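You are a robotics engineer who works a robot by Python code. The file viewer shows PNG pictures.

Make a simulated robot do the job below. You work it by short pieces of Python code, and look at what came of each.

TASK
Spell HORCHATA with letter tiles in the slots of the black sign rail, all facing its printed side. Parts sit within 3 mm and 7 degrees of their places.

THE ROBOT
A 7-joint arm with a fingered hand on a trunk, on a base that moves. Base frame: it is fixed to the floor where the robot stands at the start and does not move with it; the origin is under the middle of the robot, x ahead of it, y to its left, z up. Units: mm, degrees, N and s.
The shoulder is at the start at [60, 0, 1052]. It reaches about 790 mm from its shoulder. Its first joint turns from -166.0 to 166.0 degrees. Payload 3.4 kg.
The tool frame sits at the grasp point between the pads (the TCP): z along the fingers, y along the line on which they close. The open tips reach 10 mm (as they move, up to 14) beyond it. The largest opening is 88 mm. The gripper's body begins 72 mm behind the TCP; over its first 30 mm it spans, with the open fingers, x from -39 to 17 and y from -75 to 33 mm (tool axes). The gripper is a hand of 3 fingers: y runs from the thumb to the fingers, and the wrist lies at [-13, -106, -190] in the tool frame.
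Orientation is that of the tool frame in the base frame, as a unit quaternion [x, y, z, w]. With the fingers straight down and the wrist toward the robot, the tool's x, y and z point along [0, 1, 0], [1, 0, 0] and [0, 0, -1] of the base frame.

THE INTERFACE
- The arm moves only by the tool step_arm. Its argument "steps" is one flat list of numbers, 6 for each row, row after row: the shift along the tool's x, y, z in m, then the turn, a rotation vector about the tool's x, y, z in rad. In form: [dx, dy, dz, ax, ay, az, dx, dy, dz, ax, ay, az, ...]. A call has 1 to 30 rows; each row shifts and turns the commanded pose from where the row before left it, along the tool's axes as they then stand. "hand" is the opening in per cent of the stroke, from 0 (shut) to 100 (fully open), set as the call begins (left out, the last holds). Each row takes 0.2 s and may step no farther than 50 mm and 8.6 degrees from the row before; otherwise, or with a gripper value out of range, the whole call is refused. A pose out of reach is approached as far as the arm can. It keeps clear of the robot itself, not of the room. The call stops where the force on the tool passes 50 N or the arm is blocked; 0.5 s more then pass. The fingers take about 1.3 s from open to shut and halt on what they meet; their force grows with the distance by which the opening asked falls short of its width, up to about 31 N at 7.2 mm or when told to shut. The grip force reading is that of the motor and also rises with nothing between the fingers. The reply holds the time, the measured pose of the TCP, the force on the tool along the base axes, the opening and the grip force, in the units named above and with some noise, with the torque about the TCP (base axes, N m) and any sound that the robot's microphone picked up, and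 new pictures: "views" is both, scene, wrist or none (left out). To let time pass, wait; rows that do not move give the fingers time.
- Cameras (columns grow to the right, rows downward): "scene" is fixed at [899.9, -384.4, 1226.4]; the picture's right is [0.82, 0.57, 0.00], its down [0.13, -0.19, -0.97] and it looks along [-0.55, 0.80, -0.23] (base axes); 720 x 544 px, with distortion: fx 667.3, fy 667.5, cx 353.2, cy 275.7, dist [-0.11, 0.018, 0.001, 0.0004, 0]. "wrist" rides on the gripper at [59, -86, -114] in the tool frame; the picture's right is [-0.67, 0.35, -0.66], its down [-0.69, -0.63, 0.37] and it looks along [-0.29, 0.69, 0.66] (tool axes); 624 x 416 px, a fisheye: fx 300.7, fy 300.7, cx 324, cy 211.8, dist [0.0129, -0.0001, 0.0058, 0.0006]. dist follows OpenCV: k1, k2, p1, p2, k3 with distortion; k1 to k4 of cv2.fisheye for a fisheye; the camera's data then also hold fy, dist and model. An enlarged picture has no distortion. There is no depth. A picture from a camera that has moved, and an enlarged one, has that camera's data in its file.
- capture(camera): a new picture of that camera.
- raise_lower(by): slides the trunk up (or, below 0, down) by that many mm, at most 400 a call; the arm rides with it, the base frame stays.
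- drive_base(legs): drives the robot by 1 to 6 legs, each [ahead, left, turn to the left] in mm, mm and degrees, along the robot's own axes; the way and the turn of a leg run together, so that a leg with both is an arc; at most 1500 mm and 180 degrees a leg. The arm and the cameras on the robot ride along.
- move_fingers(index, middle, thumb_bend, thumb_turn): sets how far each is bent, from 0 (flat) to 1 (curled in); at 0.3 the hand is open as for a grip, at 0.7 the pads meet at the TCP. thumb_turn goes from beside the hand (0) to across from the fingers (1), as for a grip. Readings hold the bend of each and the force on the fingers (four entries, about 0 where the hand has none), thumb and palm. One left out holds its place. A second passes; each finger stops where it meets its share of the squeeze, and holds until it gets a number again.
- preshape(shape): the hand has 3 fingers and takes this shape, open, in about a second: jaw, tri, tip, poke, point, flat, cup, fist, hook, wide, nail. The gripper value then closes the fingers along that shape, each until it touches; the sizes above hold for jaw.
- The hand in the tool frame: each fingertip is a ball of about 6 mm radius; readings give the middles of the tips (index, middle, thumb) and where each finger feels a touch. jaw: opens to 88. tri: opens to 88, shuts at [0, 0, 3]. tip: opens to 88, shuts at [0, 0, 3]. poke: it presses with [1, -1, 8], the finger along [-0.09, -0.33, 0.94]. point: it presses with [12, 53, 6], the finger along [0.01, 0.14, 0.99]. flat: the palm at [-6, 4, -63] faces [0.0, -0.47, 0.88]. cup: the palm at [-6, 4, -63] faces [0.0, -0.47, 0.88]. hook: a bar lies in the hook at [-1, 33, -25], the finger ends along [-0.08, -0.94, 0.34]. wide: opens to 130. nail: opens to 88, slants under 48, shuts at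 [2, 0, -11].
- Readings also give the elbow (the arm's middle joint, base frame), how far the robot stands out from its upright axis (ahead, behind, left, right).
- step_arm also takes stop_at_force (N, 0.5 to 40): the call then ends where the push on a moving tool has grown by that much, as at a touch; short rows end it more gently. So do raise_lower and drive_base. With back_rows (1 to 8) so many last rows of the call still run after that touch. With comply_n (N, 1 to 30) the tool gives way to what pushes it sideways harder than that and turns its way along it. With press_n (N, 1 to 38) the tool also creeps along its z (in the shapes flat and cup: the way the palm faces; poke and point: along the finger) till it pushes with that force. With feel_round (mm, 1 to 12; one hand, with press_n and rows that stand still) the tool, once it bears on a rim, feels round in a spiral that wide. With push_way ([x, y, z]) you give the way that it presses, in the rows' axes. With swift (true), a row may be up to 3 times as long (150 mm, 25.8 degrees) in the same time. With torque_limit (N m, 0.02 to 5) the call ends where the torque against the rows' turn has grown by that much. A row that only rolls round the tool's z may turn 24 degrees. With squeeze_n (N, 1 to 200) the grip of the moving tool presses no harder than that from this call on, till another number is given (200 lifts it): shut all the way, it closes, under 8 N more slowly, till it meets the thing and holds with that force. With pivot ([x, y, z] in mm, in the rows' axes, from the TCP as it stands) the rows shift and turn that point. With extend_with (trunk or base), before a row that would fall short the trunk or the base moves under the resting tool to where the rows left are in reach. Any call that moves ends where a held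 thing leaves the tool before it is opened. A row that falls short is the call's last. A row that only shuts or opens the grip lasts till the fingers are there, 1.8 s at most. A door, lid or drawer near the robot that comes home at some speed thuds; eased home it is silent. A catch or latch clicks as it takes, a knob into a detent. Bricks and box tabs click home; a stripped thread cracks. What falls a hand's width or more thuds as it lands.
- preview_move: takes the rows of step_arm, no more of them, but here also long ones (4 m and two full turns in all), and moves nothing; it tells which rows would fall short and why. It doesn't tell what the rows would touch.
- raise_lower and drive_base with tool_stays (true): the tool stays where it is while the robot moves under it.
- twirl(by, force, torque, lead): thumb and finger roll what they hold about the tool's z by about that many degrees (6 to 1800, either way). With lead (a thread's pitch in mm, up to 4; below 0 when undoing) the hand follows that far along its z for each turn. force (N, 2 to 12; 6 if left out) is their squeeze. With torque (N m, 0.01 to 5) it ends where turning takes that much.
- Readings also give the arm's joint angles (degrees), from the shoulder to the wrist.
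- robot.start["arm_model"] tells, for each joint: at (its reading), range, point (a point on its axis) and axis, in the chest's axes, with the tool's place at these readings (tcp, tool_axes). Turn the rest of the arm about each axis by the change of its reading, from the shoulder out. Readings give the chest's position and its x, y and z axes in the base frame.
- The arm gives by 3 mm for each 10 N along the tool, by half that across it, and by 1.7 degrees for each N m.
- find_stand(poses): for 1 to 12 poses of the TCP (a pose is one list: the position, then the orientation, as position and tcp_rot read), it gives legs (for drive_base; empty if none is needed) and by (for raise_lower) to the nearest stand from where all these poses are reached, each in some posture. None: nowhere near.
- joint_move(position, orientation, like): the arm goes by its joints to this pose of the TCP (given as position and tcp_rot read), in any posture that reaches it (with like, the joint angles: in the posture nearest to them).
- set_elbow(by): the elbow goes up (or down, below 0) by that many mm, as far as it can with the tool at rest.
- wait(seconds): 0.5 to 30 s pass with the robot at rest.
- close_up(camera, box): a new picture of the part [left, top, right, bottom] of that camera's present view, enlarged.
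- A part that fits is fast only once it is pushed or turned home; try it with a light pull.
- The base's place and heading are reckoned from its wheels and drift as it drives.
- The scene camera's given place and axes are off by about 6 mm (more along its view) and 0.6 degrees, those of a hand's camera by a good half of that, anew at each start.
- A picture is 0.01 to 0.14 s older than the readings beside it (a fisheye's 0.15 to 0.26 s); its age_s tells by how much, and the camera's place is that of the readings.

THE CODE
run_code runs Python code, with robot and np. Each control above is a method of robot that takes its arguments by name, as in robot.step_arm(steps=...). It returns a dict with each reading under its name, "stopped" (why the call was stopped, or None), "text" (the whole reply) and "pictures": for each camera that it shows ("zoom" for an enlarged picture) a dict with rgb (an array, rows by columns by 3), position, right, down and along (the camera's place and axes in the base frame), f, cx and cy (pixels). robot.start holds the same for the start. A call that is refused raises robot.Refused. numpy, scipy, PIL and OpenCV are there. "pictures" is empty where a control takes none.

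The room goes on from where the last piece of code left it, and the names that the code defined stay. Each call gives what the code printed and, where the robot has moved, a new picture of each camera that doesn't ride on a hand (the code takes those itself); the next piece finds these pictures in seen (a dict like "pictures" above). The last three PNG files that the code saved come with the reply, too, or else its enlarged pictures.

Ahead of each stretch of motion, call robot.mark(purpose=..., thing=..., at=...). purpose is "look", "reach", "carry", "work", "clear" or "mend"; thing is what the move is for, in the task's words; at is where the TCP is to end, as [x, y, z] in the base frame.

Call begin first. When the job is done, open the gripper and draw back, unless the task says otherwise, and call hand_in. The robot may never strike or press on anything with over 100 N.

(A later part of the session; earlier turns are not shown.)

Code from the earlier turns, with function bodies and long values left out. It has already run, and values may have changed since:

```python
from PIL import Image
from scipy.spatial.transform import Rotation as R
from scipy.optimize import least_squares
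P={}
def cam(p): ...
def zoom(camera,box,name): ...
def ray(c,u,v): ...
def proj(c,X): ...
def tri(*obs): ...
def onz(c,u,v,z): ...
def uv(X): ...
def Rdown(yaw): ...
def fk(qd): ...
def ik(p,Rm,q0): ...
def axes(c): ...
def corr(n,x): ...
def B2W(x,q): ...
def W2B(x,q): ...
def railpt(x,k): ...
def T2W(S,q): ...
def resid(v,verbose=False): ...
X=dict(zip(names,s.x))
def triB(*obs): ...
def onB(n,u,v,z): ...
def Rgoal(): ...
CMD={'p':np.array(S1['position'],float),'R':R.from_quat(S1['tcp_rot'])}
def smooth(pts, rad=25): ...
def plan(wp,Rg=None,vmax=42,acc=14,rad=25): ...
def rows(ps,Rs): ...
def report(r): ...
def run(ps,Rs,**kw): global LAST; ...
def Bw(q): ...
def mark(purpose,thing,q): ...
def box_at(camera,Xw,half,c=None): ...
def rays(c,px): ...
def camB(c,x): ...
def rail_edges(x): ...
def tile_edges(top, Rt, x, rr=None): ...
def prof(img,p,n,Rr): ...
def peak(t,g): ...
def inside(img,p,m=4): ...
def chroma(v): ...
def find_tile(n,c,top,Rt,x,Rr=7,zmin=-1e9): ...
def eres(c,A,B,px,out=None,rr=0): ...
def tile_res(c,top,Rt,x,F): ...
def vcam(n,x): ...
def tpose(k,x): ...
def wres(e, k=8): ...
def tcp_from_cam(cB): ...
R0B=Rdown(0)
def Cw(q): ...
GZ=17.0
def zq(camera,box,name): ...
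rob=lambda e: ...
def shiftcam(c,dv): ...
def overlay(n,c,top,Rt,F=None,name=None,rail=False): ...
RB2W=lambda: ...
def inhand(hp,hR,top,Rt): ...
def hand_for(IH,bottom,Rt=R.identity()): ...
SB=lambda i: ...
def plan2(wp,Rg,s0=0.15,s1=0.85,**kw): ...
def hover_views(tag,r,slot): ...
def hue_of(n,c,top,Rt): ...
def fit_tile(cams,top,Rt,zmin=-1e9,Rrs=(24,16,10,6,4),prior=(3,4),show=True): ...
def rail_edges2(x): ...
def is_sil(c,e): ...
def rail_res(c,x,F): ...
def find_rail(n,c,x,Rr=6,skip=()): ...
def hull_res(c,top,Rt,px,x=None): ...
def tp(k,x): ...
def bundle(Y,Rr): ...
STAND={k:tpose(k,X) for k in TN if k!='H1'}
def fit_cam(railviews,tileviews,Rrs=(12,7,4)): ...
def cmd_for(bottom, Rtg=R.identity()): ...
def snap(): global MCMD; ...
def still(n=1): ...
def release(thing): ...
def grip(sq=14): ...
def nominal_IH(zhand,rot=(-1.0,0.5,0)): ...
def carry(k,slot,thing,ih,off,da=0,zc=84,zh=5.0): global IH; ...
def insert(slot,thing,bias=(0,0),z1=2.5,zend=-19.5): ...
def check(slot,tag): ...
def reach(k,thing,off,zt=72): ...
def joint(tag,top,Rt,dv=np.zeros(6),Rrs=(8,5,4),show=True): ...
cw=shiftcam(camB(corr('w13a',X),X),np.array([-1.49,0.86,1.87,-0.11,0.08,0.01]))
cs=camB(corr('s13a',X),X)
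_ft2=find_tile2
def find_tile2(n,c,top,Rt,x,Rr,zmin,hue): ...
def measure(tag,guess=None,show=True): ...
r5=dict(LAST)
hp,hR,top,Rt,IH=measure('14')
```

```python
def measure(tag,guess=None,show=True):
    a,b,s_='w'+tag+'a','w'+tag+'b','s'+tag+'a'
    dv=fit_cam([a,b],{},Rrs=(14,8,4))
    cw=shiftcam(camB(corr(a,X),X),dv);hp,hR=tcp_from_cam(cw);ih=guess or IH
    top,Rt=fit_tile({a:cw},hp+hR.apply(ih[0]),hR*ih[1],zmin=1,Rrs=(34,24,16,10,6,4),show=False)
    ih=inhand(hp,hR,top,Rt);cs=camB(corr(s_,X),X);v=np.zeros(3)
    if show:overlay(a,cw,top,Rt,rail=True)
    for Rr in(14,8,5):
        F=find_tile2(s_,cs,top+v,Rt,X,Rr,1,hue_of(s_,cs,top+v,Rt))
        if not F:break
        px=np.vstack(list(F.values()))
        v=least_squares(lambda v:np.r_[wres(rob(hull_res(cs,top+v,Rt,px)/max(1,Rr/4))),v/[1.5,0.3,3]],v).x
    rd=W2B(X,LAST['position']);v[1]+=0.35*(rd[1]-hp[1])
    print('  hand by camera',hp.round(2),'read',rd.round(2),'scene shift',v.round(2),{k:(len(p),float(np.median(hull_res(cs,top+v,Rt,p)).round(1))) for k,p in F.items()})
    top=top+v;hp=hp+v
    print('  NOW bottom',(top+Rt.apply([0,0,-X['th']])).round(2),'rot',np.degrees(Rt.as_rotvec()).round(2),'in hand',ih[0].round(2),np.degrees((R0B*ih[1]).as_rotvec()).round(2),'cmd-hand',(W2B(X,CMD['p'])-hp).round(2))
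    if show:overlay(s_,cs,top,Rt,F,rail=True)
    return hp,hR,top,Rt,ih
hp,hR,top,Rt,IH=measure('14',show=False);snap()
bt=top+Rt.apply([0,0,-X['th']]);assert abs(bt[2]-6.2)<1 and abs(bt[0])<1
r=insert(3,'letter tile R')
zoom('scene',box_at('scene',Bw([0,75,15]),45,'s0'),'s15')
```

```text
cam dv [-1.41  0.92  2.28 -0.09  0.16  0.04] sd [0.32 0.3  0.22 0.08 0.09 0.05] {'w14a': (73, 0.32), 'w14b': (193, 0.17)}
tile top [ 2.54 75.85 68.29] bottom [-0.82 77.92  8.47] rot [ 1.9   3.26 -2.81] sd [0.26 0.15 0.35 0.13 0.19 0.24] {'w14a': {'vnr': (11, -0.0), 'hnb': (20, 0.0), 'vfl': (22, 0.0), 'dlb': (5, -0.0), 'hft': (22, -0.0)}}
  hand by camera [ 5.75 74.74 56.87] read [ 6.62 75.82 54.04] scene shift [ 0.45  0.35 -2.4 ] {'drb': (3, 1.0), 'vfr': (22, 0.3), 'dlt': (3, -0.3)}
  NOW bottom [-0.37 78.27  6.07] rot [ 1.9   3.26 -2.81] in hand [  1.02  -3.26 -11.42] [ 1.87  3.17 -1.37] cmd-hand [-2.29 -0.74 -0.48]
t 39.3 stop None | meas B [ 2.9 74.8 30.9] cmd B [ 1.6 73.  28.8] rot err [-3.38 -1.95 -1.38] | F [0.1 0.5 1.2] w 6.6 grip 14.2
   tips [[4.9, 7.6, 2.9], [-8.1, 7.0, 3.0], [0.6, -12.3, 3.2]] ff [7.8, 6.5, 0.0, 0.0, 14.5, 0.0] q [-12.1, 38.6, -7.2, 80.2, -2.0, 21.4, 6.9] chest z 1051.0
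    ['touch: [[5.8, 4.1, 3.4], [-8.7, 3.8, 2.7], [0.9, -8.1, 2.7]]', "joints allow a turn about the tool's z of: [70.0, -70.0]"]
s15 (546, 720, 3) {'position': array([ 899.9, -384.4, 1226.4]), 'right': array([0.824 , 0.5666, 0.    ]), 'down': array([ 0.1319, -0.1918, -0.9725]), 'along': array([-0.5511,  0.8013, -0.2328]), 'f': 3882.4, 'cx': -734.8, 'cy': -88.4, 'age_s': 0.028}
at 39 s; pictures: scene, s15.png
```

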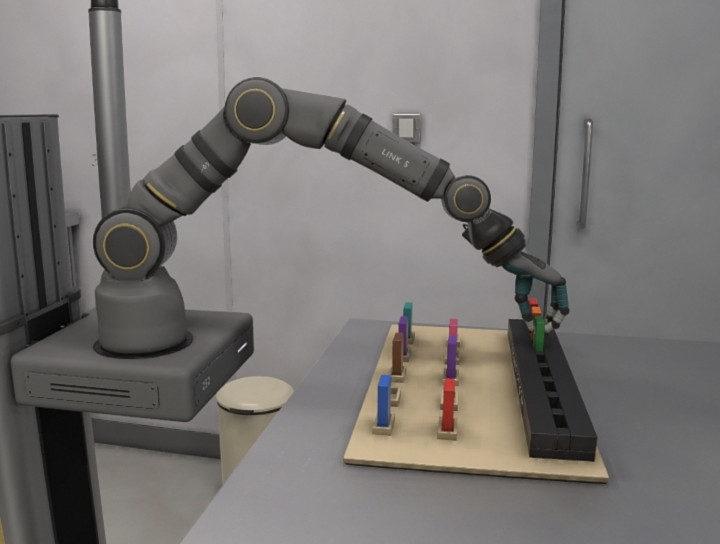

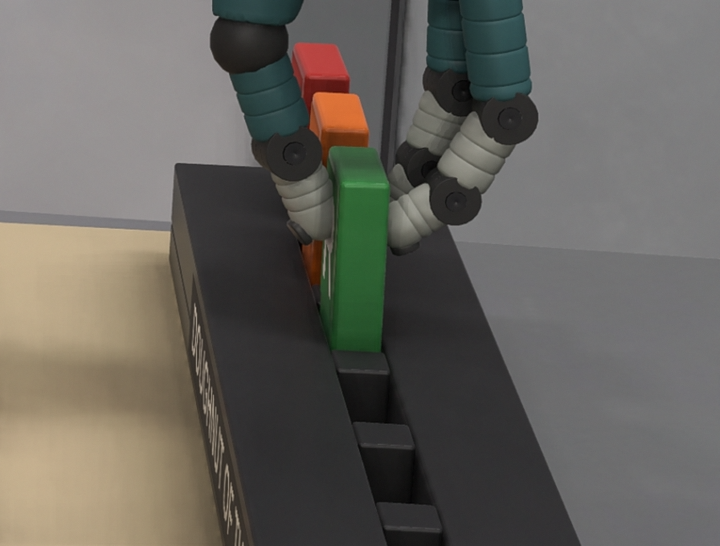

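```python
def reach(k,thing,off,zt=72):
    a,b=X[k+'_a']+4.5,X[k+'_b'];off=np.array(off,float);cur=W2B(X,CMD['p'])
    mark('reach',thing,[a,b,GZ])
    ps,Rs=plan2([Bw([cur[0],cur[1],zt+12]),Bw(np.array([a,b,zt])+off),Bw(np.array([a,b,GZ])+off)],Rgoal(),rad=[22,22])
    pv=robot.preview_move(steps=rows(ps,Rs))['text'];print('preview:',pv)
    return run(ps,Rs)
def carry(k,slot,thing,ih,off,da=0,zc=84,zh=5.0):
    global IH
    IH=ih;STAND.pop(k,None);cur=W2B(X,CMD['p']);off=np.array(off,float)
    gp,gR=hand_for(IH,[0,SB(slot),zh])
    mark('carry',thing,gp+[0,0,-zh-18])
    near=cur[0]<-160
    wp=[Bw([cur[0]+da,cur[1],zc+(18 if near else 4)]),Bw(gp+off+[0,0,zc-gp[2]+(2 if near else -8)]),Bw(gp+off)]
    ps,Rs=plan2(wp,RB2W()*gR,rad=[26,22])
    B=W2B(X,ps);print(B.round(0).astype(int).tolist())
    ps=list(ps)+[ps[-1]]*3;Rs=Rs+[Rs[-1]]*3
    return run(ps,Rs,views='wrist')
r=release('letter tile R');t_=check(3,'16')
assert abs(t_[2]-42.1)<1.5
r=reach('C','letter tile C',[-2.0,-0.7,-0.3]);hb=W2B(X,r['position']);zh=hb[2]
assert r['stopped'] is None and abs(hb[0]+195.5)<4 and abs(hb[1]+160)<4
r=grip()
assert r['grip_force']>8 and r['width']>1
r=carry('C',4,'letter tile C',(np.array([0,-4.7,-(30.3-zh)]),R0B.inv()*R.from_rotvec(np.radians([0.5,1,0.5]))),[-2.0,-0.8,0.0])
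hover_views('17',r,4)
hp,hR,top,Rt,IH=measure('17');snap()
```

```text
t 40.9 stop None | meas B [ 4.1 76.1 29.6] cmd B [ 1.6 73.  28.8] rot err [-3.38 -1.95 -1.38] | F [-0.3 -0.4 -0.2] w 32.0 grip 0.0
   tips [[4.5, 23.4, 3.1], [-9.5, 22.9, 2.8], [0.1, -24.1, 3.5]] ff [0.0, 0.1, 0.0, 0.0, 0.1, 0.1] q [-12.2, 38.7, -7.3, 80.2, -2.1, 21.3, 7.0] chest z 1051.0
    ['mean force: [0.02, 0.07, 0.5]', "joints allow a turn about the tool's z of: [70.0, -70.0]"]
tile top [ 0.4  74.96 42.17] bottom [  0.37  75.1  -17.78] rot [0.13 0.03 0.41] sd [0.34 0.67 0.32 1.39 0.35 1.31] {'s16': {'vfr': (15, -0.0), 'dlt': (3, 0.1)}}
preview: every row is in reach
fingertips at the last pose, as now bent (base frame): [[539.0, 236.0, 915.0], [544.0, 223.0, 915.0], [499.0, 211.0, 915.0]]
t 44.5 stop None | meas B [-196.3 -160.7   15.6] cmd B [-197.5 -160.7   16.7] rot err [0.   0.   0.31] | F [ 1.   0.6 -0.1] w 32.1 grip 0.1
   tips [[4.5, 23.4, 3.1], [-9.5, 22.9, 2.8], [0.1, -24.1, 3.5]] ff [0.1, 0.0, 0.0, 0.0, 0.0, 0.0] q [38.5, 13.3, 6.8, 120.5, 52.1, 22.4, -77.7] chest z 1051.9
    ["joints allow a turn about the tool's z of: [10.0, -170.0]"]
t 46.2 stop None | meas B [-195.9 -160.4   15.3] cmd B [-197.5 -160.7   16.7] rot err [0.   0.   0.16] | F [0.2 0.  0.3] w 5.4 grip 13.6
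   tips [[4.9, 9.2, 3.1], [-10.4, 8.2, 3.7], [0.5, -10.0, 3.1]] ff [8.0, 5.3, 0.1, 0.1, 13.5, 0.0] q [38.4, 13.3, 6.8, 120.5, 52.0, 22.4, -77.6] chest z 1051.8
    ['mean force: [-0.1, 0.03, 0.25]', 'touch: [[5.5, 5.3, 3.0], [-9.9, 4.6, 3.2], [-0.3, -5.9, 3.0]]', "joints allow a turn about the tool's z of: [10.0, -170.0]"]
[[-198, -161, 26], [-198, -161, 47], [-197, -161, 81], [-177, -142, 100], [-150, -117, 98], [-122, -91, 96], [-94, -66, 94], [-66, -40, 92], [-39, -14, 89], [-12, 10, 87], [2, 23, 72], [3, 24, 56], [3, 24, 50]]
t 49.5 stop None | meas B [ 6.2 26.8 49.5] cmd B [ 3.  24.  50.4] rot err [-1.07 -0.41  0.63] | F [ 0.4  0.5 -0.7] w 5.4 grip 14.5
   tips [[4.9, 9.2, 3.1], [-10.4, 8.2, 3.7], [0.9, -10.2, 3.5]] ff [8.6, 5.8, 0.0, 0.0, 14.5, 0.0] q [-3.4, 38.0, -3.1, 76.3, 1.7, 27.8, 0.1] chest z 1052.2
    ['mean force: [0.11, 0.16, -0.12]', 'touch: [[4.6, 6.3, 2.0], [-10.5, 4.7, 3.7], [-0.1, -6.4, 3.3]]', "joints allow a turn about the tool's z of: [70.0, -60.0]"]
cam dv [-0.02  0.12  1.25 -0.02  0.11  0.01] sd [0.3  0.27 0.25 0.08 0.09 0.04] {'w17a': (54, 0.47), 'w17b': (200, 0.13)}
tile top [ 4.18 27.44 64.6 ] bottom [ 1.94 29.67  4.74] rot [ 2.06  2.21 -3.82] sd [0.28 0.15 0.35 0.13 0.2  0.29] {'w17a': {'vnr': (11, -0.0), 'hnb': (20, 0.0), 'vfl': (22, 0.0), 'dlb': (5, -0.2), 'hft': (19, -0.1)}}
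  hand by camera [ 6.39 27.37 50.48] read [ 6.17 26.85 49.54] scene shift [ 0.02 -0.18 -0.44] {'drb': (3, -0.2), 'vfr': (22, -0.1), 'dlt': (3, 0.0)}
  NOW bottom [ 1.96 29.5   4.3 ] rot [ 2.06  2.21 -3.82] in hand [ -0.08  -1.97 -14.16] [ 2.52  3.2  -3.2 ] cmd-hand [-3.46 -3.16  0.34]
at 50 s; pictures: scene, s16_o.png, w17a_o.png, s17a_o.png
```

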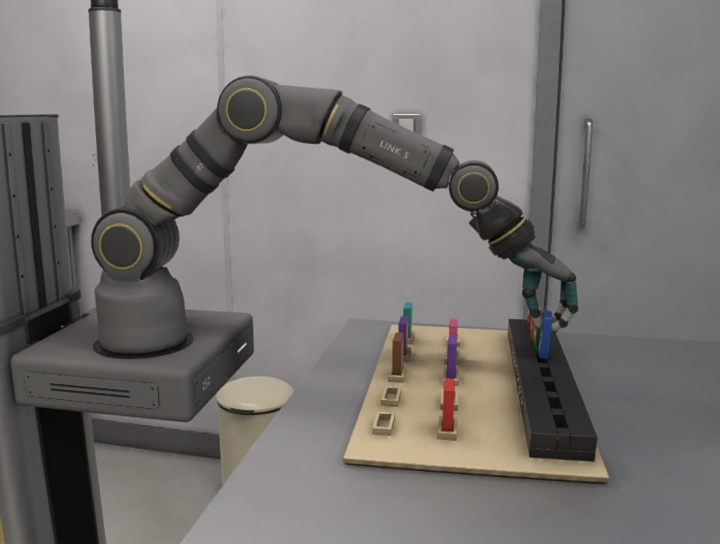

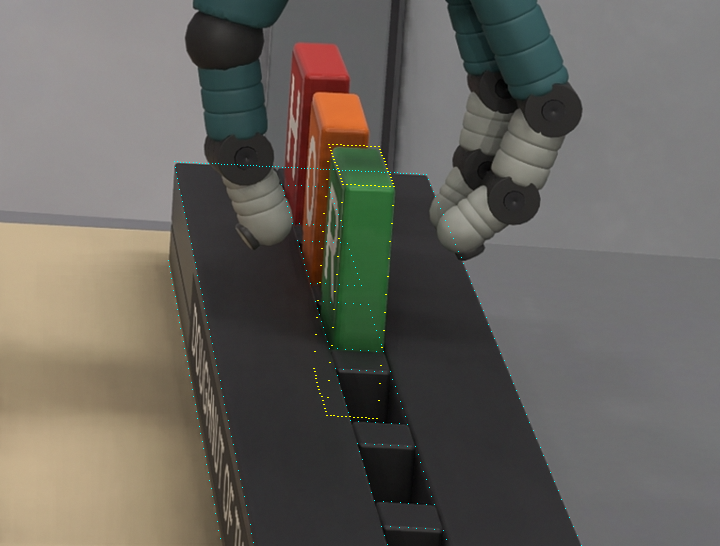

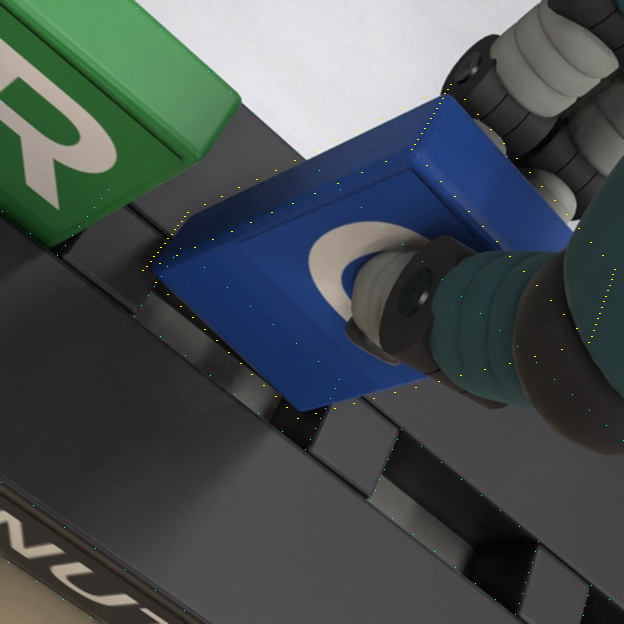

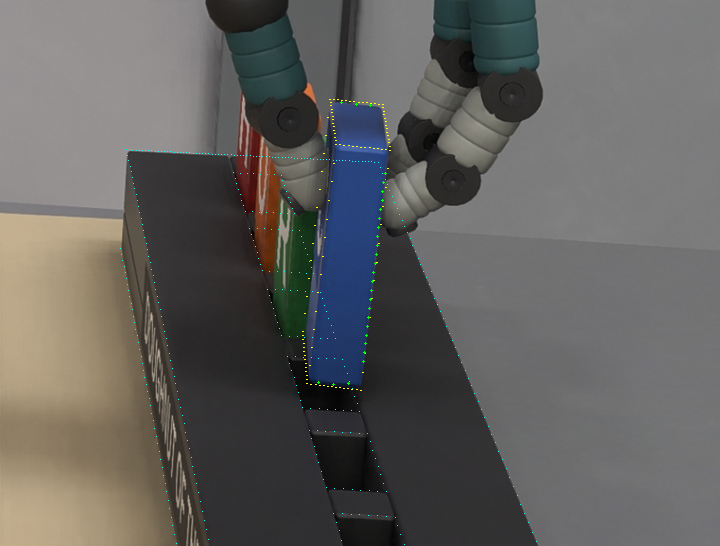

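```python
r=insert(4,'letter tile C',bias=(0.3,0.1),z1=2.3)
zoom('scene',box_at('scene',Bw([0,25,15]),45,'s0'),'s18')
```

```text
t 51.6 stop stopped in row 8: the force on the tool changed by as much as was asked; the commanded pose now lies on the row's line, as far along as the tool got | meas B [ 1.5 23.8 46.2] cmd B [-0.4 21.5 26.8] rot err [-3.27 -2.42 -3.22] | F [0.2 0.4 0.7] w 4.9 grip 13.9
   tips [[4.9, 9.2, 3.1], [-10.2, 7.9, 4.3], [0.4, -9.4, 3.4]] ff [7.8, 6.2, 0.0, 0.0, 14.1, 0.0] q [-1.3, 36.4, -0.8, 80.6, 1.4, 22.7, -5.1] chest z 1052.0
    ['touch: [[5.1, 5.8, 2.4], [-10.0, 5.0, 4.0], [0.6, -7.2, 2.9]]', "joints allow a turn about the tool's z of: [80.0, -60.0]", "stopped in row 8: the force on the tool changed by as much as was asked; the commanded pose now lies on the row's line, as far along as the tool got"]
s18 (546, 720, 3) {'position': array([ 899.9, -384.4, 1226.4]), 'right': array([0.824 , 0.5666, 0.    ]), 'down': array([ 0.1319, -0.1918, -0.9725]), 'along': array([-0.5511,  0.8013, -0.2328]), 'f': 3874.2, 'cx': -751.0, 'cy': -152.7, 'age_s': 0.046}
at 52 s; pictures: scene, s18.png
```

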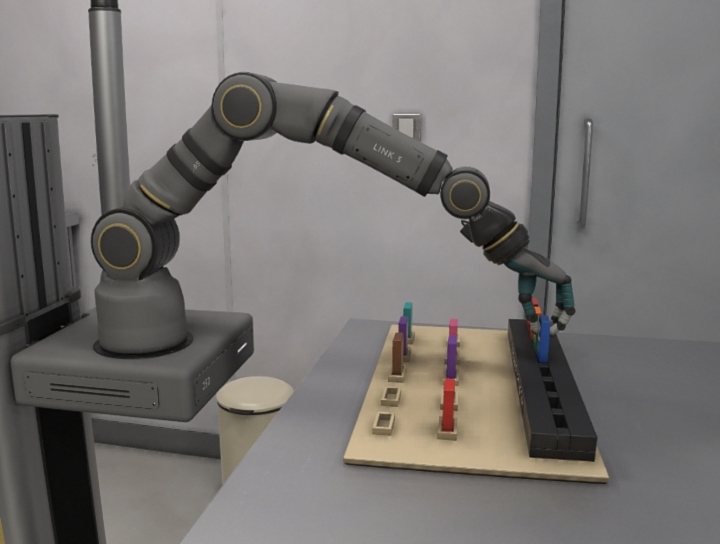

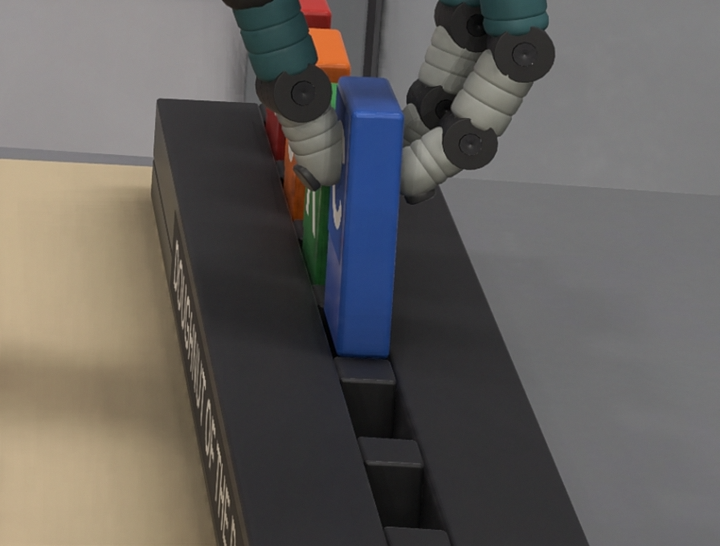

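```python
c=W2B(X,CMD['p']);c[2]=W2B(X,r['position'])[2]-0.3;CMD['p']=Bw(c)
hover_views('19',r,4)
hp,hR,top,Rt,IH=measure('19');snap()
zoom('wrist',box_at('wrist',Bw([0,27,3]),45,'w19'),'w19z')
```

```text
cam dv [-1.36  0.75  0.16  0.02  0.06  0.03] sd [0.31 0.29 0.26 0.08 0.09 0.05] {'w19a': (58, 0.48), 'w19b': (163, 0.16)}
tile top [-0.34 25.57 59.76] bottom [ 0.1  22.32 -0.1 ] rot [-3.11 -0.45 -1.06] sd [0.28 0.13 0.31 0.12 0.18 0.43] {'w19a': {'vnr': (11, -0.1), 'hnb': (8, 0.1), 'vfl': (22, 0.0), 'hft': (19, -0.1)}}
  hand by camera [ 2.99 24.35 45.17] read [ 1.54 23.76 46.24] scene shift [ 0.46 -0.21 -0.26] {'vfr': (22, -0.1), 'dlt': (3, 0.2)}
  NOW bottom [ 0.56 22.11 -0.37] rot [-3.11 -0.45 -1.06] in hand [  0.75  -2.45 -14.79] [-0.69  2.84 -4.23] cmd-hand [-3.84 -2.62  1.03]
w19z (624, 624, 3) {'position': array([ 508.2,  484.1, 1052.1]), 'right': array([ 0.5844, -0.4066,  0.7022]), 'down': array([-0.1887, -0.9098, -0.3697]), 'along': array([ 0.7892,  0.0836, -0.6084]), 'f': 1821.0, 'cx': 748.3, 'cy': -196.2, 'age_s': 0.243}
at 52 s; pictures: w19a_o.png, s19a_o.png, w19z.png
```

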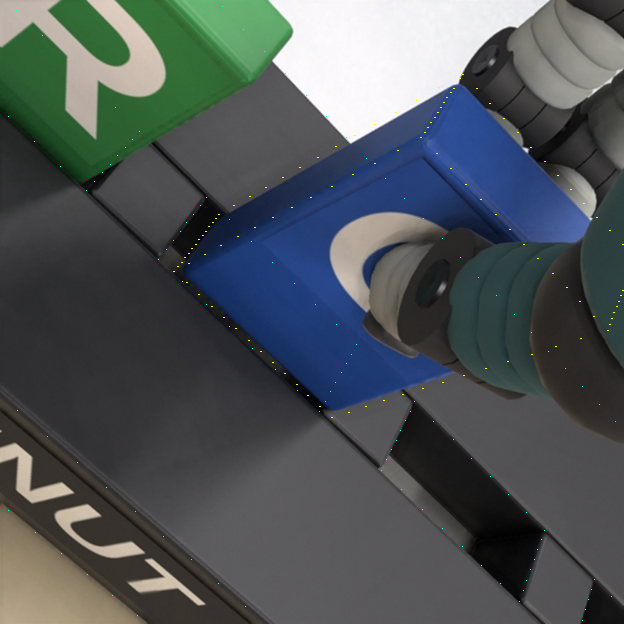

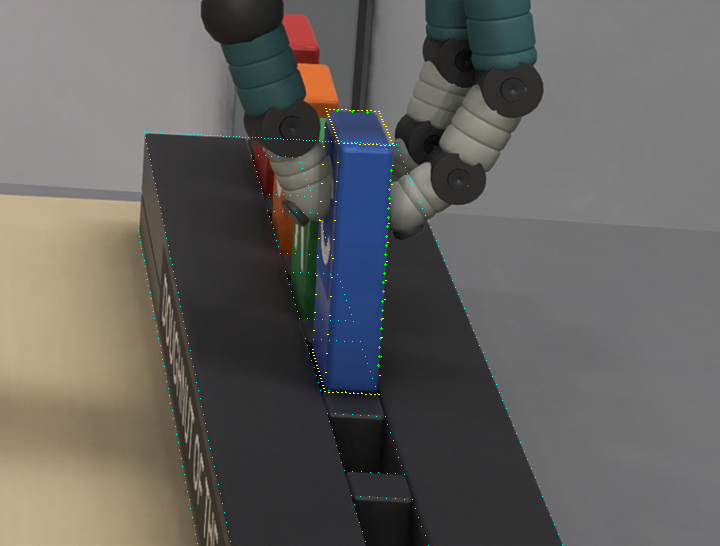

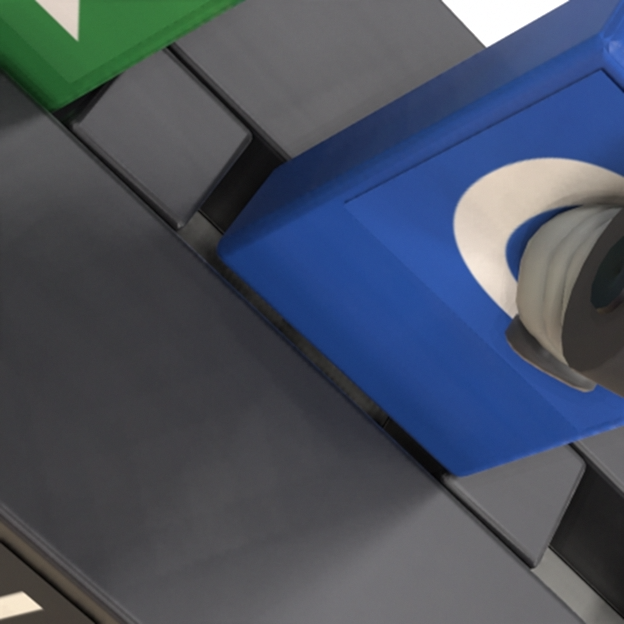

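```python
p1,R1,gp=cmd_for([0.2,25.3,0.4],R.from_euler('x',-1.5,degrees=True));p2,R2,gp2=cmd_for([0.1,25.1,-19.5],R.from_euler('x',-0.3,degrees=True))
mark('mend','letter tile C',gp2)
p0,R0_=CMD['p'],CMD['R'];rv=(R0_.inv()*R1).as_rotvec();rv2=(R1.inv()*R2).as_rotvec()
ks=np.cumsum([0.5,1.5,2,3,4,4,3,2])/20
ps=[p0+(p1-p0)*np.array([.55,.55,1]),p1]+[p1+(p2-p1)*k for k in ks];Rs=[R0_*R.from_rotvec(rv*0.55),R1]+[R1*R.from_rotvec(rv2*k) for k in ks]
r=run(ps,Rs,stop_at_force=4,views='wrist')
zoom('scene',box_at('scene',Bw([0,25,15]),45,'s0'),'s20')
```

```text
t 54.6 stop stopped in row 10: the force on the tool changed by as much as was asked; the commanded pose now lies on the row's line, as far along as the tool got | meas B [ 2.9 25.8 27.8] cmd B [-0.5 22.4 26.8] rot err [-2.9   0.33 -4.05] | F [-1.4  0.5  2.7] w 5.5 grip 14.6
   tips [[4.9, 9.2, 3.1], [-10.0, 7.8, 3.2], [0.4, -9.4, 3.4]] ff [7.4, 6.5, 0.1, 0.0, 15.4, 0.0] q [3.2, 38.6, 3.9, 80.6, 4.3, 21.1, -9.3] chest z 1052.1
    ['touch: [[5.0, 6.2, 3.4], [-8.5, 5.0, 3.1], [-0.7, -7.9, 2.5]]', "joints allow a turn about the tool's z of: [80.0, -60.0]", "stopped in row 10: the force on the tool changed by as much as was asked; the commanded pose now lies on the row's line, as far along as the tool got"]
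s20 (546, 720, 3) {'position': array([ 899.9, -384.4, 1226.4]), 'right': array([0.824 , 0.5666, 0.    ]), 'down': array([ 0.1319, -0.1918, -0.9725]), 'along': array([-0.5511,  0.8013, -0.2328]), 'f': 3874.2, 'cx': -751.0, 'cy': -152.7, 'age_s': 0.025}
at 55 s; pictures: scene, s20.png
```

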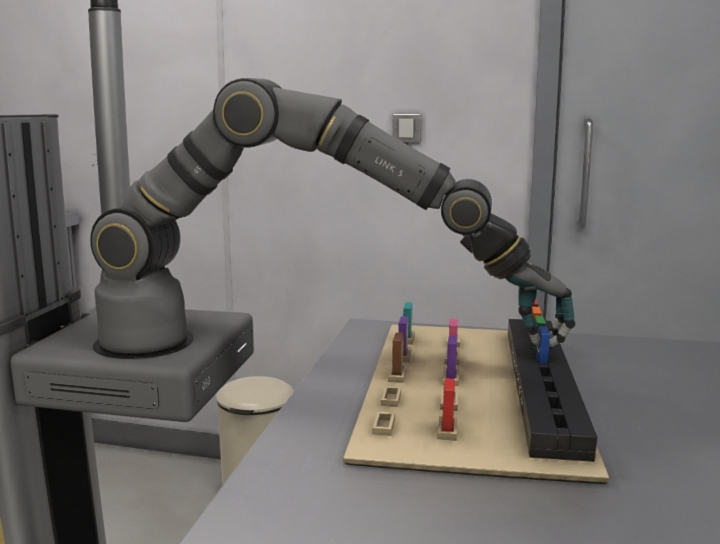

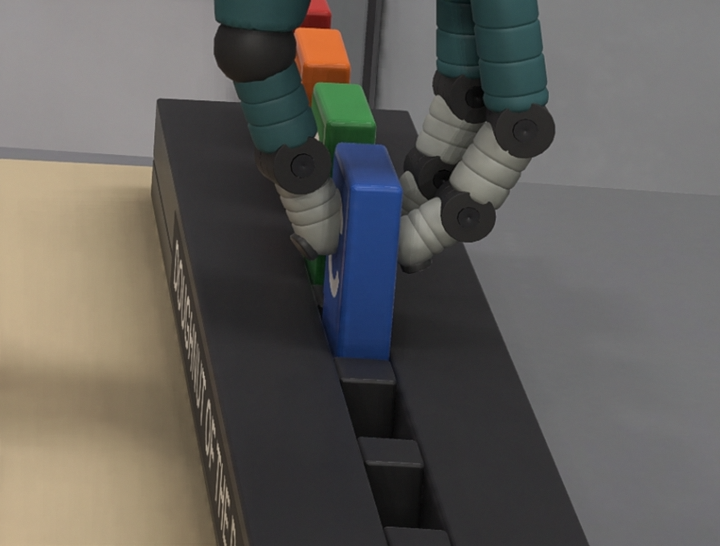

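```python
ROLL=R.from_euler('x',-3,degrees=True)
def resync():
    c=W2B(X,CMD['p']);c[2]=W2B(X,LAST['position'])[2]-0.4;CMD['p']=Bw(c)
def carry(k,slot,thing,ih,off,da=0,zc=84,zh=5.5):
    global IH
    IH=ih;STAND.pop(k,None);cur=W2B(X,CMD['p']);off=np.array(off,float)
    gp,gR=hand_for(IH,[0,SB(slot)-1,zh],ROLL)
    mark('carry',thing,gp+[0,0,-zh-18])
    near=cur[0]<-160
    wp=[Bw([cur[0]+da,cur[1],zc+(18 if near else 4)]),Bw(gp+off+[0,0,zc-gp[2]+(2 if near else -8)]),Bw(gp+off)]
    ps,Rs=plan2(wp,RB2W()*gR,rad=[26,22])
    B=W2B(X,ps);print(B.round(0).astype(int).tolist())
    ps=list(ps)+[ps[-1]]*3;Rs=Rs+[Rs[-1]]*3
    return run(ps,Rs,views='wrist')
def nomIH(zh): return np.array([0,-3.2,-(30.3-zh)]),R0B.inv()*R.from_rotvec(np.radians([1.5,2,-1]))
r=release('letter tile C');resync();t_=check(4,'21')
assert abs(t_[2]-42.1)<1.5
r=reach('H2','letter tile H',[-2.0,-1.0,0.3]);hb=W2B(X,r['position']);zh=hb[2]
assert r['stopped'] is None and abs(hb[0]+120.5)<4 and abs(hb[1]+160)<4 and abs(zh-17)<4
r=grip()
assert r['grip_force']>8 and r['width']>1
r=carry('H2',5,'letter tile H',nomIH(zh),[-3.0,-2.3,0.0])
hover_views('22',r,5)
hp,hR,top,Rt,IH=measure('22');snap()
```

```text
t 56.6 stop None | meas B [ 3.5 25.5 27.5] cmd B [-0.5 22.4 26.8] rot err [-3.06  0.29 -4.21] | F [ 0.  -0.9  0.9] w 33.1 grip 0.0
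   tips [[4.8, 22.7, 3.4], [-10.3, 22.1, 3.0], [-0.1, -22.6, 1.9]] ff [0.1, 0.1, 0.1, 0.0, 0.0, 0.0] q [3.2, 38.6, 4.0, 80.7, 4.3, 20.9, -9.4] chest z 1052.2
    ['mean force: [-0.33, -0.42, 0.34]', "joints allow a turn about the tool's z of: [80.0, -60.0]"]
tile top [ 0.05 25.   42.13] bottom [  0.02  25.12 -17.82] rot [0.12 0.03 0.05] sd [0.34 0.67 0.32 1.39 0.35 1.31] {'s21': {'vfr': (15, 0.0), 'dlt': (3, 0.0)}}
preview: every row is in reach
fingertips at the last pose, as now bent (base frame): [[607.0, 269.0, 916.0], [613.0, 255.0, 916.0], [567.0, 244.0, 917.0]]
t 59.2 stop None | meas B [-120.1 -160.1   19.3] cmd B [-122.5 -161.    17.3] rot err [ 0.06  0.1  -0.1 ] | F [0.8 0.4 0.5] w 33.1 grip 0.1
   tips [[4.8, 22.7, 3.4], [-10.3, 22.1, 3.0], [-0.2, -24.1, 2.5]] ff [0.1, 0.0, 0.0, 0.0, 0.1, 0.0] q [41.6, 25.9, 18.0, 103.1, 25.9, 20.9, -50.1] chest z 1051.5
    ["joints allow a turn about the tool's z of: [150.0, -100.0]"]
t 60.9 stop None | meas B [-120.1 -159.9   19.3] cmd B [-122.5 -161.    17.3] rot err [ 0.06  0.1  -0.1 ] | F [0.1 0.3 0.6] w 7.3 grip 13.4
   tips [[4.9, 7.4, 3.6], [-9.3, 8.9, 3.1], [-0.5, -13.8, 3.0]] ff [1.9, 0.3, 0.1, 0.0, 2.2, 0.0] q [41.5, 25.9, 18.0, 103.1, 25.9, 20.9, -50.1] chest z 1051.5
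    ['mean force: [-0.16, -0.01, 0.18]', 'touch: [[5.4, 3.4, 4.3], [-10.5, 3.3, 2.9], [0.1, -8.7, 2.7]]', "joints allow a turn about the tool's z of: [150.0, -100.0]"]
[[-123, -161, 26], [-123, -161, 47], [-119, -157, 79], [-96, -132, 85], [-71, -104, 83], [-46, -77, 81], [-22, -51, 78], [-5, -32, 74], [0, -26, 60], [1, -26, 55]]
t 63.7 stop None | meas B [  2.  -21.2  54. ] cmd B [  0.6 -26.   54.6] rot err [-1.89 -4.76 -1.22] | F [ 0.2  1.  -0.3] w 8.0 grip 13.8
   tips [[3.9, 7.3, 2.6], [-9.5, 7.8, 3.0], [-0.4, -10.8, 2.5]] ff [7.9, 4.4, 0.0, 0.0, 12.2, 0.0] q [3.6, 36.5, 0.3, 78.2, -1.1, 26.2, -6.1] chest z 1051.5
    ['mean force: [0.02, 0.61, -0.41]', 'touch: [[3.9, 4.6, 2.7], [-9.4, 4.4, 2.8], [0.3, -7.3, 1.5]]', "joints allow a turn about the tool's z of: [80.0, -60.0]"]
cam dv [ 1.48  1.48  1.25 -0.03  0.05  0.  ] sd [0.3  0.28 0.26 0.08 0.09 0.05] {'w22a': (55, 0.4), 'w22b': (211, 0.16)}
tile top [ -1.42 -21.5   67.3 ] bottom [ -1.52 -25.38   7.47] rot [-3.71  0.06 -1.15] sd [0.27 0.16 0.32 0.12 0.17 0.25] {'w22a': {'vnr': (11, -0.0), 'hnb': (21, 0.0), 'vfl': (22, 0.0), 'dlb': (5, 0.0), 'hft': (20, -0.0)}}
  hand by camera [  2.86 -22.38  54.75] read [  2.04 -21.22  54.04] scene shift [ 0.46  0.41 -1.08] {'drb': (4, 0.6), 'vfr': (22, 0.3), 'dlt': (4, -0.6)}
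  NOW bottom [ -1.06 -24.97   6.39] rot [-3.71  0.06 -1.15] in hand [ -0.07  -3.83 -12.73] [ 0.96  2.11 -2.26] cmd-hand [-2.74 -3.98  0.9 ]
at 64 s; pictures: scene, s21_o.png, w22a_o.png, s22a_o.png
```

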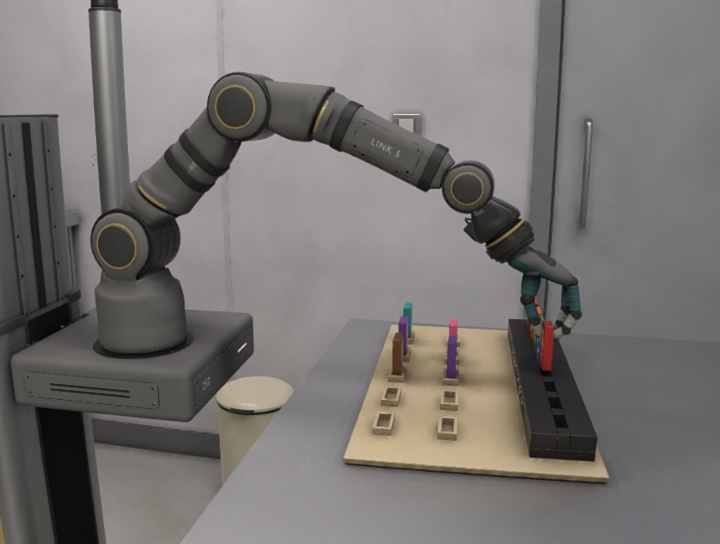

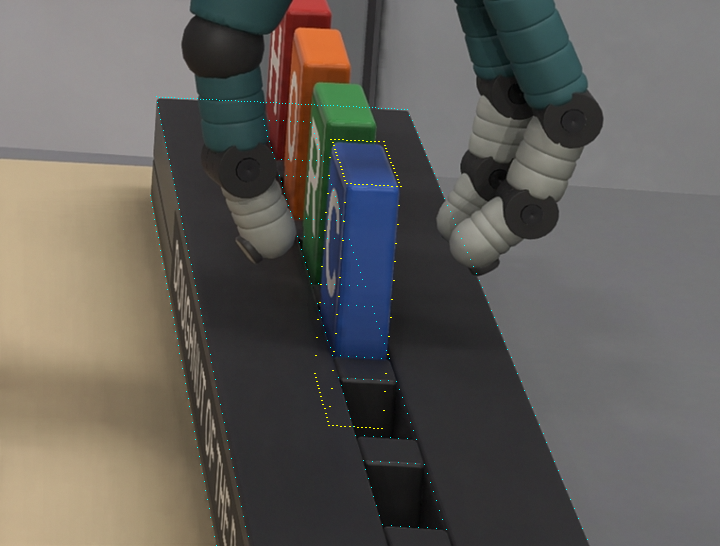

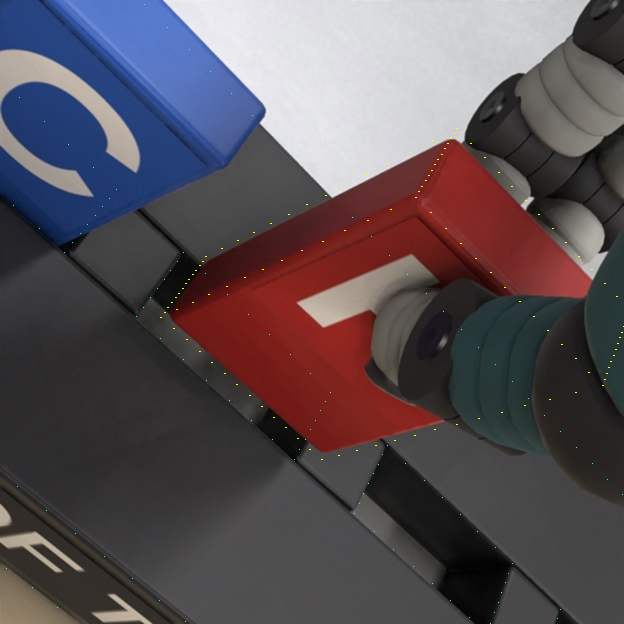

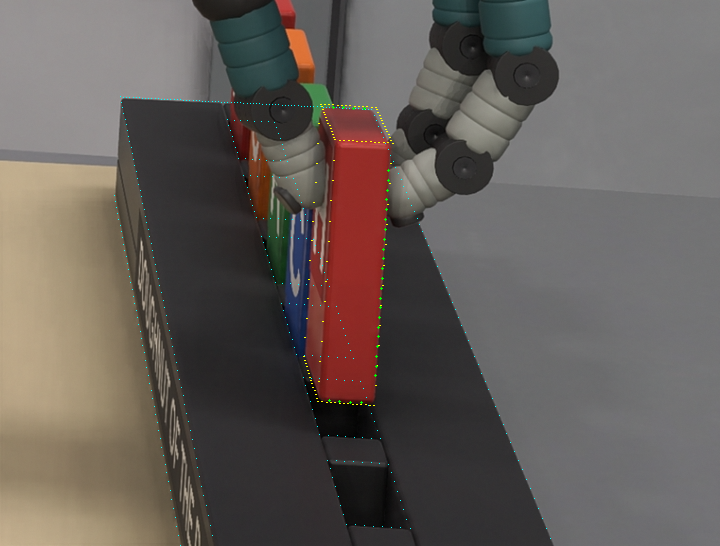

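```python
def insert2(slot,thing,bias=(0,0)):
    b0=SB(slot)+bias[1];bt=top+Rt.apply([0,0,-X['th']])
    way=[(-0.7,3.0,-3),(-0.7,1.8,-3),(-0.5,0.6,-3),(0.5,-0.6,-3),(0.6,-2.4,-3),(0.4,-5.5,-2.2),(0.1,-10,-1.2),(0,-14.2,-0.4),(0,-17.4,0),(0,-19.3,0)]
    PS=[cmd_for([bias[0],b0+db,z],R.from_euler('x',ro,degrees=True)) for db,z,ro in way]
    mark('carry',thing,PS[-1][2])
    p0,R0_=CMD['p'],CMD['R'];rv=(R0_.inv()*PS[0][1]).as_rotvec()
    ps=[p0+(PS[0][0]-p0)*np.array([.6,.6,.4])]+[p[0] for p in PS];Rs=[R0_*R.from_rotvec(rv*.6)]+[p[1] for p in PS]
    return run(ps,Rs,stop_at_force=4,views='wrist')
r=insert2(5,'letter tile H')
zoom('scene',box_at('scene',Bw([0,-25,15]),45,'s0'),'s23')
```

```text
t 66.7 stop None | meas B [  2.5 -26.8  30.3] cmd B [  1.6 -29.   29. ] rot err [-1.85 -1.01 -2.1 ] | F [-0.2  1.8  1. ] w 7.6 grip 13.8
   tips [[3.9, 7.3, 2.6], [-9.5, 7.8, 3.0], [0.1, -11.2, 1.9]] ff [8.0, 4.2, 0.0, 0.1, 12.2, 0.0] q [9.7, 39.6, 6.1, 78.1, 3.1, 23.9, -12.0] chest z 1050.4
    ['touch: [[4.4, 4.0, 2.5], [-8.6, 3.5, 3.4], [0.3, -7.4, 1.8]]', "joints allow a turn about the tool's z of: [80.0, -60.0]"]
s23 (546, 720, 3) {'position': array([ 899.9, -384.4, 1226.4]), 'right': array([0.824 , 0.5666, 0.    ]), 'down': array([ 0.1319, -0.1918, -0.9725]), 'along': array([-0.5511,  0.8013, -0.2328]), 'f': 3863.3, 'cx': -772.6, 'cy': -228.2, 'age_s': 0.042}
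at 67 s; pictures: scene, s23.png
```

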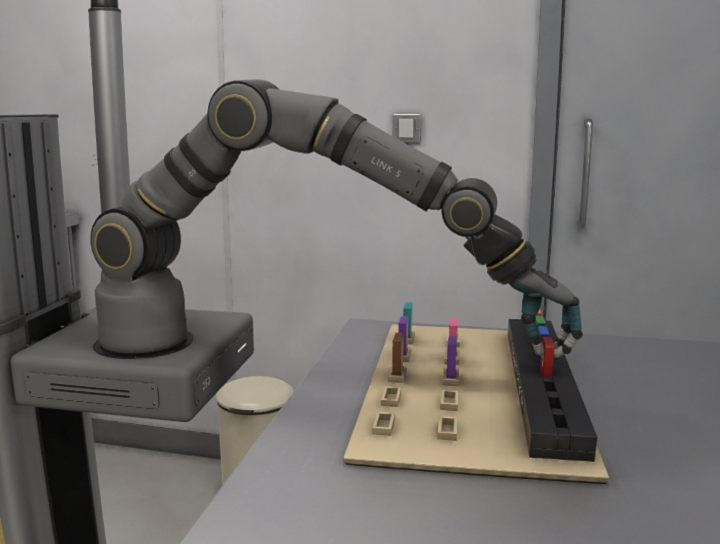

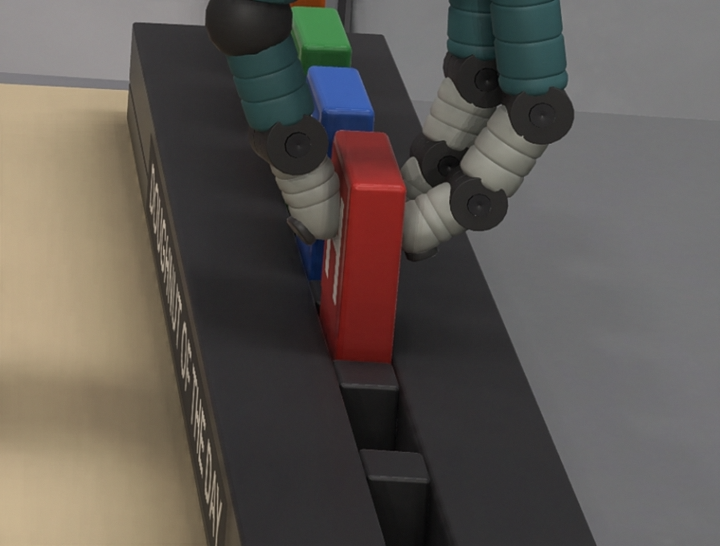

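```python
def clearance(B,ih,held=True):
    # least gap between the carried tile (or the fingertips) and the standing tiles and the rail along the rows
    Q=np.vstack([np.linspace(a,b,8) for a,b in zip(B[:-1],B[1:])]);worst={}
    for k,(tp_,_) in STAND.items():
        lo_=tp_+[-6,-17,-60];hi_=tp_+[6,17,0];g=1e9
        for q in Q:
            boxes=[(q+[-36,-20,-11],q+[40,22,60])]
            if held:boxes.append((q+[ih[0][1]-7,-19,-ih[0][2]-61],q+[ih[0][1]+7,19,-ih[0][2]]))
            for l,h in boxes:g=min(g,np.linalg.norm(np.maximum(0,np.maximum(lo_-h,l-hi_))))
        if g<25:worst[k]=round(float(g),1)
    return worst
def carry(k,slot,thing,ih,off,da=0,zc=84,zh=5.5):
    global IH
    IH=ih;STAND.pop(k,None);cur=W2B(X,CMD['p']);off=np.array(off,float)
    gp,gR=hand_for(IH,[0,SB(slot)-1,zh],ROLL)
    near=cur[0]<-160;e=gp+off
    wp=[Bw([cur[0]+da,cur[1],zc+(20 if near else 4)]),Bw([e[0]-42,e[1]+8,zc+(8 if near else 0)]),Bw([e[0],e[1],zc-6]),Bw(e)]
    ps,Rs=plan2(wp,RB2W()*gR,rad=[26,30,20])
    B=W2B(X,ps);print(B.round(0).astype(int).tolist());cl=clearance(B,ih);print('gaps',cl)
    assert min(cl.values(),default=99)>6
    mark('carry',thing,gp+[0,0,-zh-18])
    ps=list(ps)+[ps[-1]]*3;Rs=Rs+[Rs[-1]]*3
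    return run(ps,Rs,views='wrist')
r=release('letter tile H');t_=check(5,'24')
assert abs(t_[2]-42.1)<1.5
r=reach('A2','letter tile A',[-2.0,-1.0,0.0]);hb=W2B(X,r['position']);zh=hb[2]
assert r['stopped'] is None and abs(hb[0]+120.5)<4 and abs(hb[1])<4 and abs(zh-17)<4
r=grip()
assert r['grip_force']>8 and r['width']>1
r=carry('A2',6,'letter tile A',nomIH(zh),[-2.3,-1.5,0.3])
hover_views('25',r,6)
hp,hR,top,Rt,IH=measure('25');snap()
```

```text
t 68.1 stop None | meas B [  2.7 -27.4  29.9] cmd B [  1.6 -29.   29. ] rot err [-1.85 -1.01 -2.1 ] | F [-0.  -0.1 -0.2] w 31.7 grip 0.1
   tips [[5.4, 21.6, 3.3], [-9.9, 21.9, 2.7], [0.8, -23.6, 2.4]] ff [0.0, 0.0, 0.1, 0.0, 0.1, 0.0] q [9.8, 39.6, 6.1, 78.1, 3.0, 23.9, -12.1] chest z 1050.4
    ['mean force: [-0.2, 0.48, 0.5]', "joints allow a turn about the tool's z of: [80.0, -60.0]"]
tile top [  0.42 -25.04  42.21] bottom [  0.45 -24.87 -17.74] rot [ 0.17 -0.03  0.5 ] sd [0.34 0.66 0.32 1.39 0.34 1.3 ] {'s24': {'vfr': (15, -0.0), 'dlt': (4, -0.0)}}
preview: every row is in reach
fingertips at the last pose, as now bent (base frame): [[536.0, 412.0, 916.0], [542.0, 398.0, 916.0], [497.0, 388.0, 916.0]]
t 70.4 stop None | meas B [-122.2    0.2   18.3] cmd B [-122.5   -1.    17. ] rot err [0.   0.   0.16] | F [-0.2  1.   0.4] w 32.3 grip 0.1
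   tips [[5.4, 21.6, 3.3], [-9.9, 21.9, 2.7], [0.8, -23.6, 2.4]] ff [0.0, 0.1, 0.0, 0.1, 0.0, 0.0] q [8.9, 16.9, 6.2, 115.1, 4.3, 11.1, -8.3] chest z 1050.4
    ["joints allow a turn about the tool's z of: [0.0, -140.0]"]
t 72.1 stop None | meas B [-122.3    0.2   18. ] cmd B [-122.5   -1.    17. ] rot err [ 0.    0.   -0.04] | F [-0.2  0.3  0.3] w 7.9 grip 13.6
   tips [[5.4, 9.2, 3.7], [-8.9, 9.4, 4.2], [-0.1, -10.0, 1.7]] ff [5.6, 4.3, 0.0, 0.1, 10.2, 0.1] q [9.0, 17.0, 6.2, 115.2, 4.3, 11.1, -8.3] chest z 1050.3
    ['mean force: [0.14, 0.03, 0.09]', 'touch: [[5.6, 6.1, 2.4], [-9.0, 5.9, 3.2], [-1.3, -5.3, 3.4]]', "joints allow a turn about the tool's z of: [0.0, -140.0]"]
[[-122, -1, 26], [-122, -1, 47], [-118, -5, 80], [-90, -27, 86], [-60, -51, 85], [-29, -69, 82], [-4, -74, 75], [1, -75, 60], [1, -75, 54]]
gaps {'s5': 11.3}
t 74.6 stop None | meas B [  4.5 -74.1  54.2] cmd B [  1.3 -75.2  53.9] rot err [-1.93 -4.61 -1.06] | F [ 0.5  0.2 -1.3] w 5.7 grip 14.1
   tips [[4.2, 9.8, 2.9], [-8.9, 9.4, 4.2], [-0.3, -9.8, 3.0]] ff [7.7, 5.9, 0.0, 0.0, 13.6, 0.0] q [12.0, 38.6, 3.9, 74.9, 2.8, 27.6, -15.1] chest z 1050.4
    ['mean force: [0.57, -0.35, -0.64]', 'touch: [[3.5, 5.8, 2.6], [-8.7, 4.4, 4.2], [-1.6, -5.9, 2.9]]', "joints allow a turn about the tool's z of: [80.0, -50.0]"]
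cam dv [ 0.26  0.76 -0.07  0.02  0.09 -0.06] sd [0.29 0.26 0.26 0.07 0.09 0.05] {'w25a': (62, 0.26), 'w25b': (158, 0.15)}
tile top [  2.01 -71.98  66.96] bottom [  2.09 -75.56   7.11] rot [-3.41 -0.18 -3.31] sd [0.28 0.16 0.32 0.12 0.18 0.27] {'w25a': {'vnr': (11, -0.0), 'hnb': (20, 0.0), 'vfl': (22, 0.1), 'dlb': (5, -0.3), 'hft': (19, -0.1)}}
  hand by camera [  4.83 -73.38  53.91] read [  4.48 -74.06  54.24] scene shift [ 0.8  -0.25 -0.99] {'drb': (4, -0.5), 'vfr': (22, -0.1), 'dlt': (4, 0.3)}
  NOW bottom [  2.89 -75.8    6.12] rot [-3.41 -0.18 -3.31] in hand [  0.38  -2.37 -13.2 ] [ 1.14  1.86 -4.28] cmd-hand [-4.31 -1.61  0.94]
at 75 s; pictures: scene, s24_o.png, w25a_o.png, s25a_o.png
```

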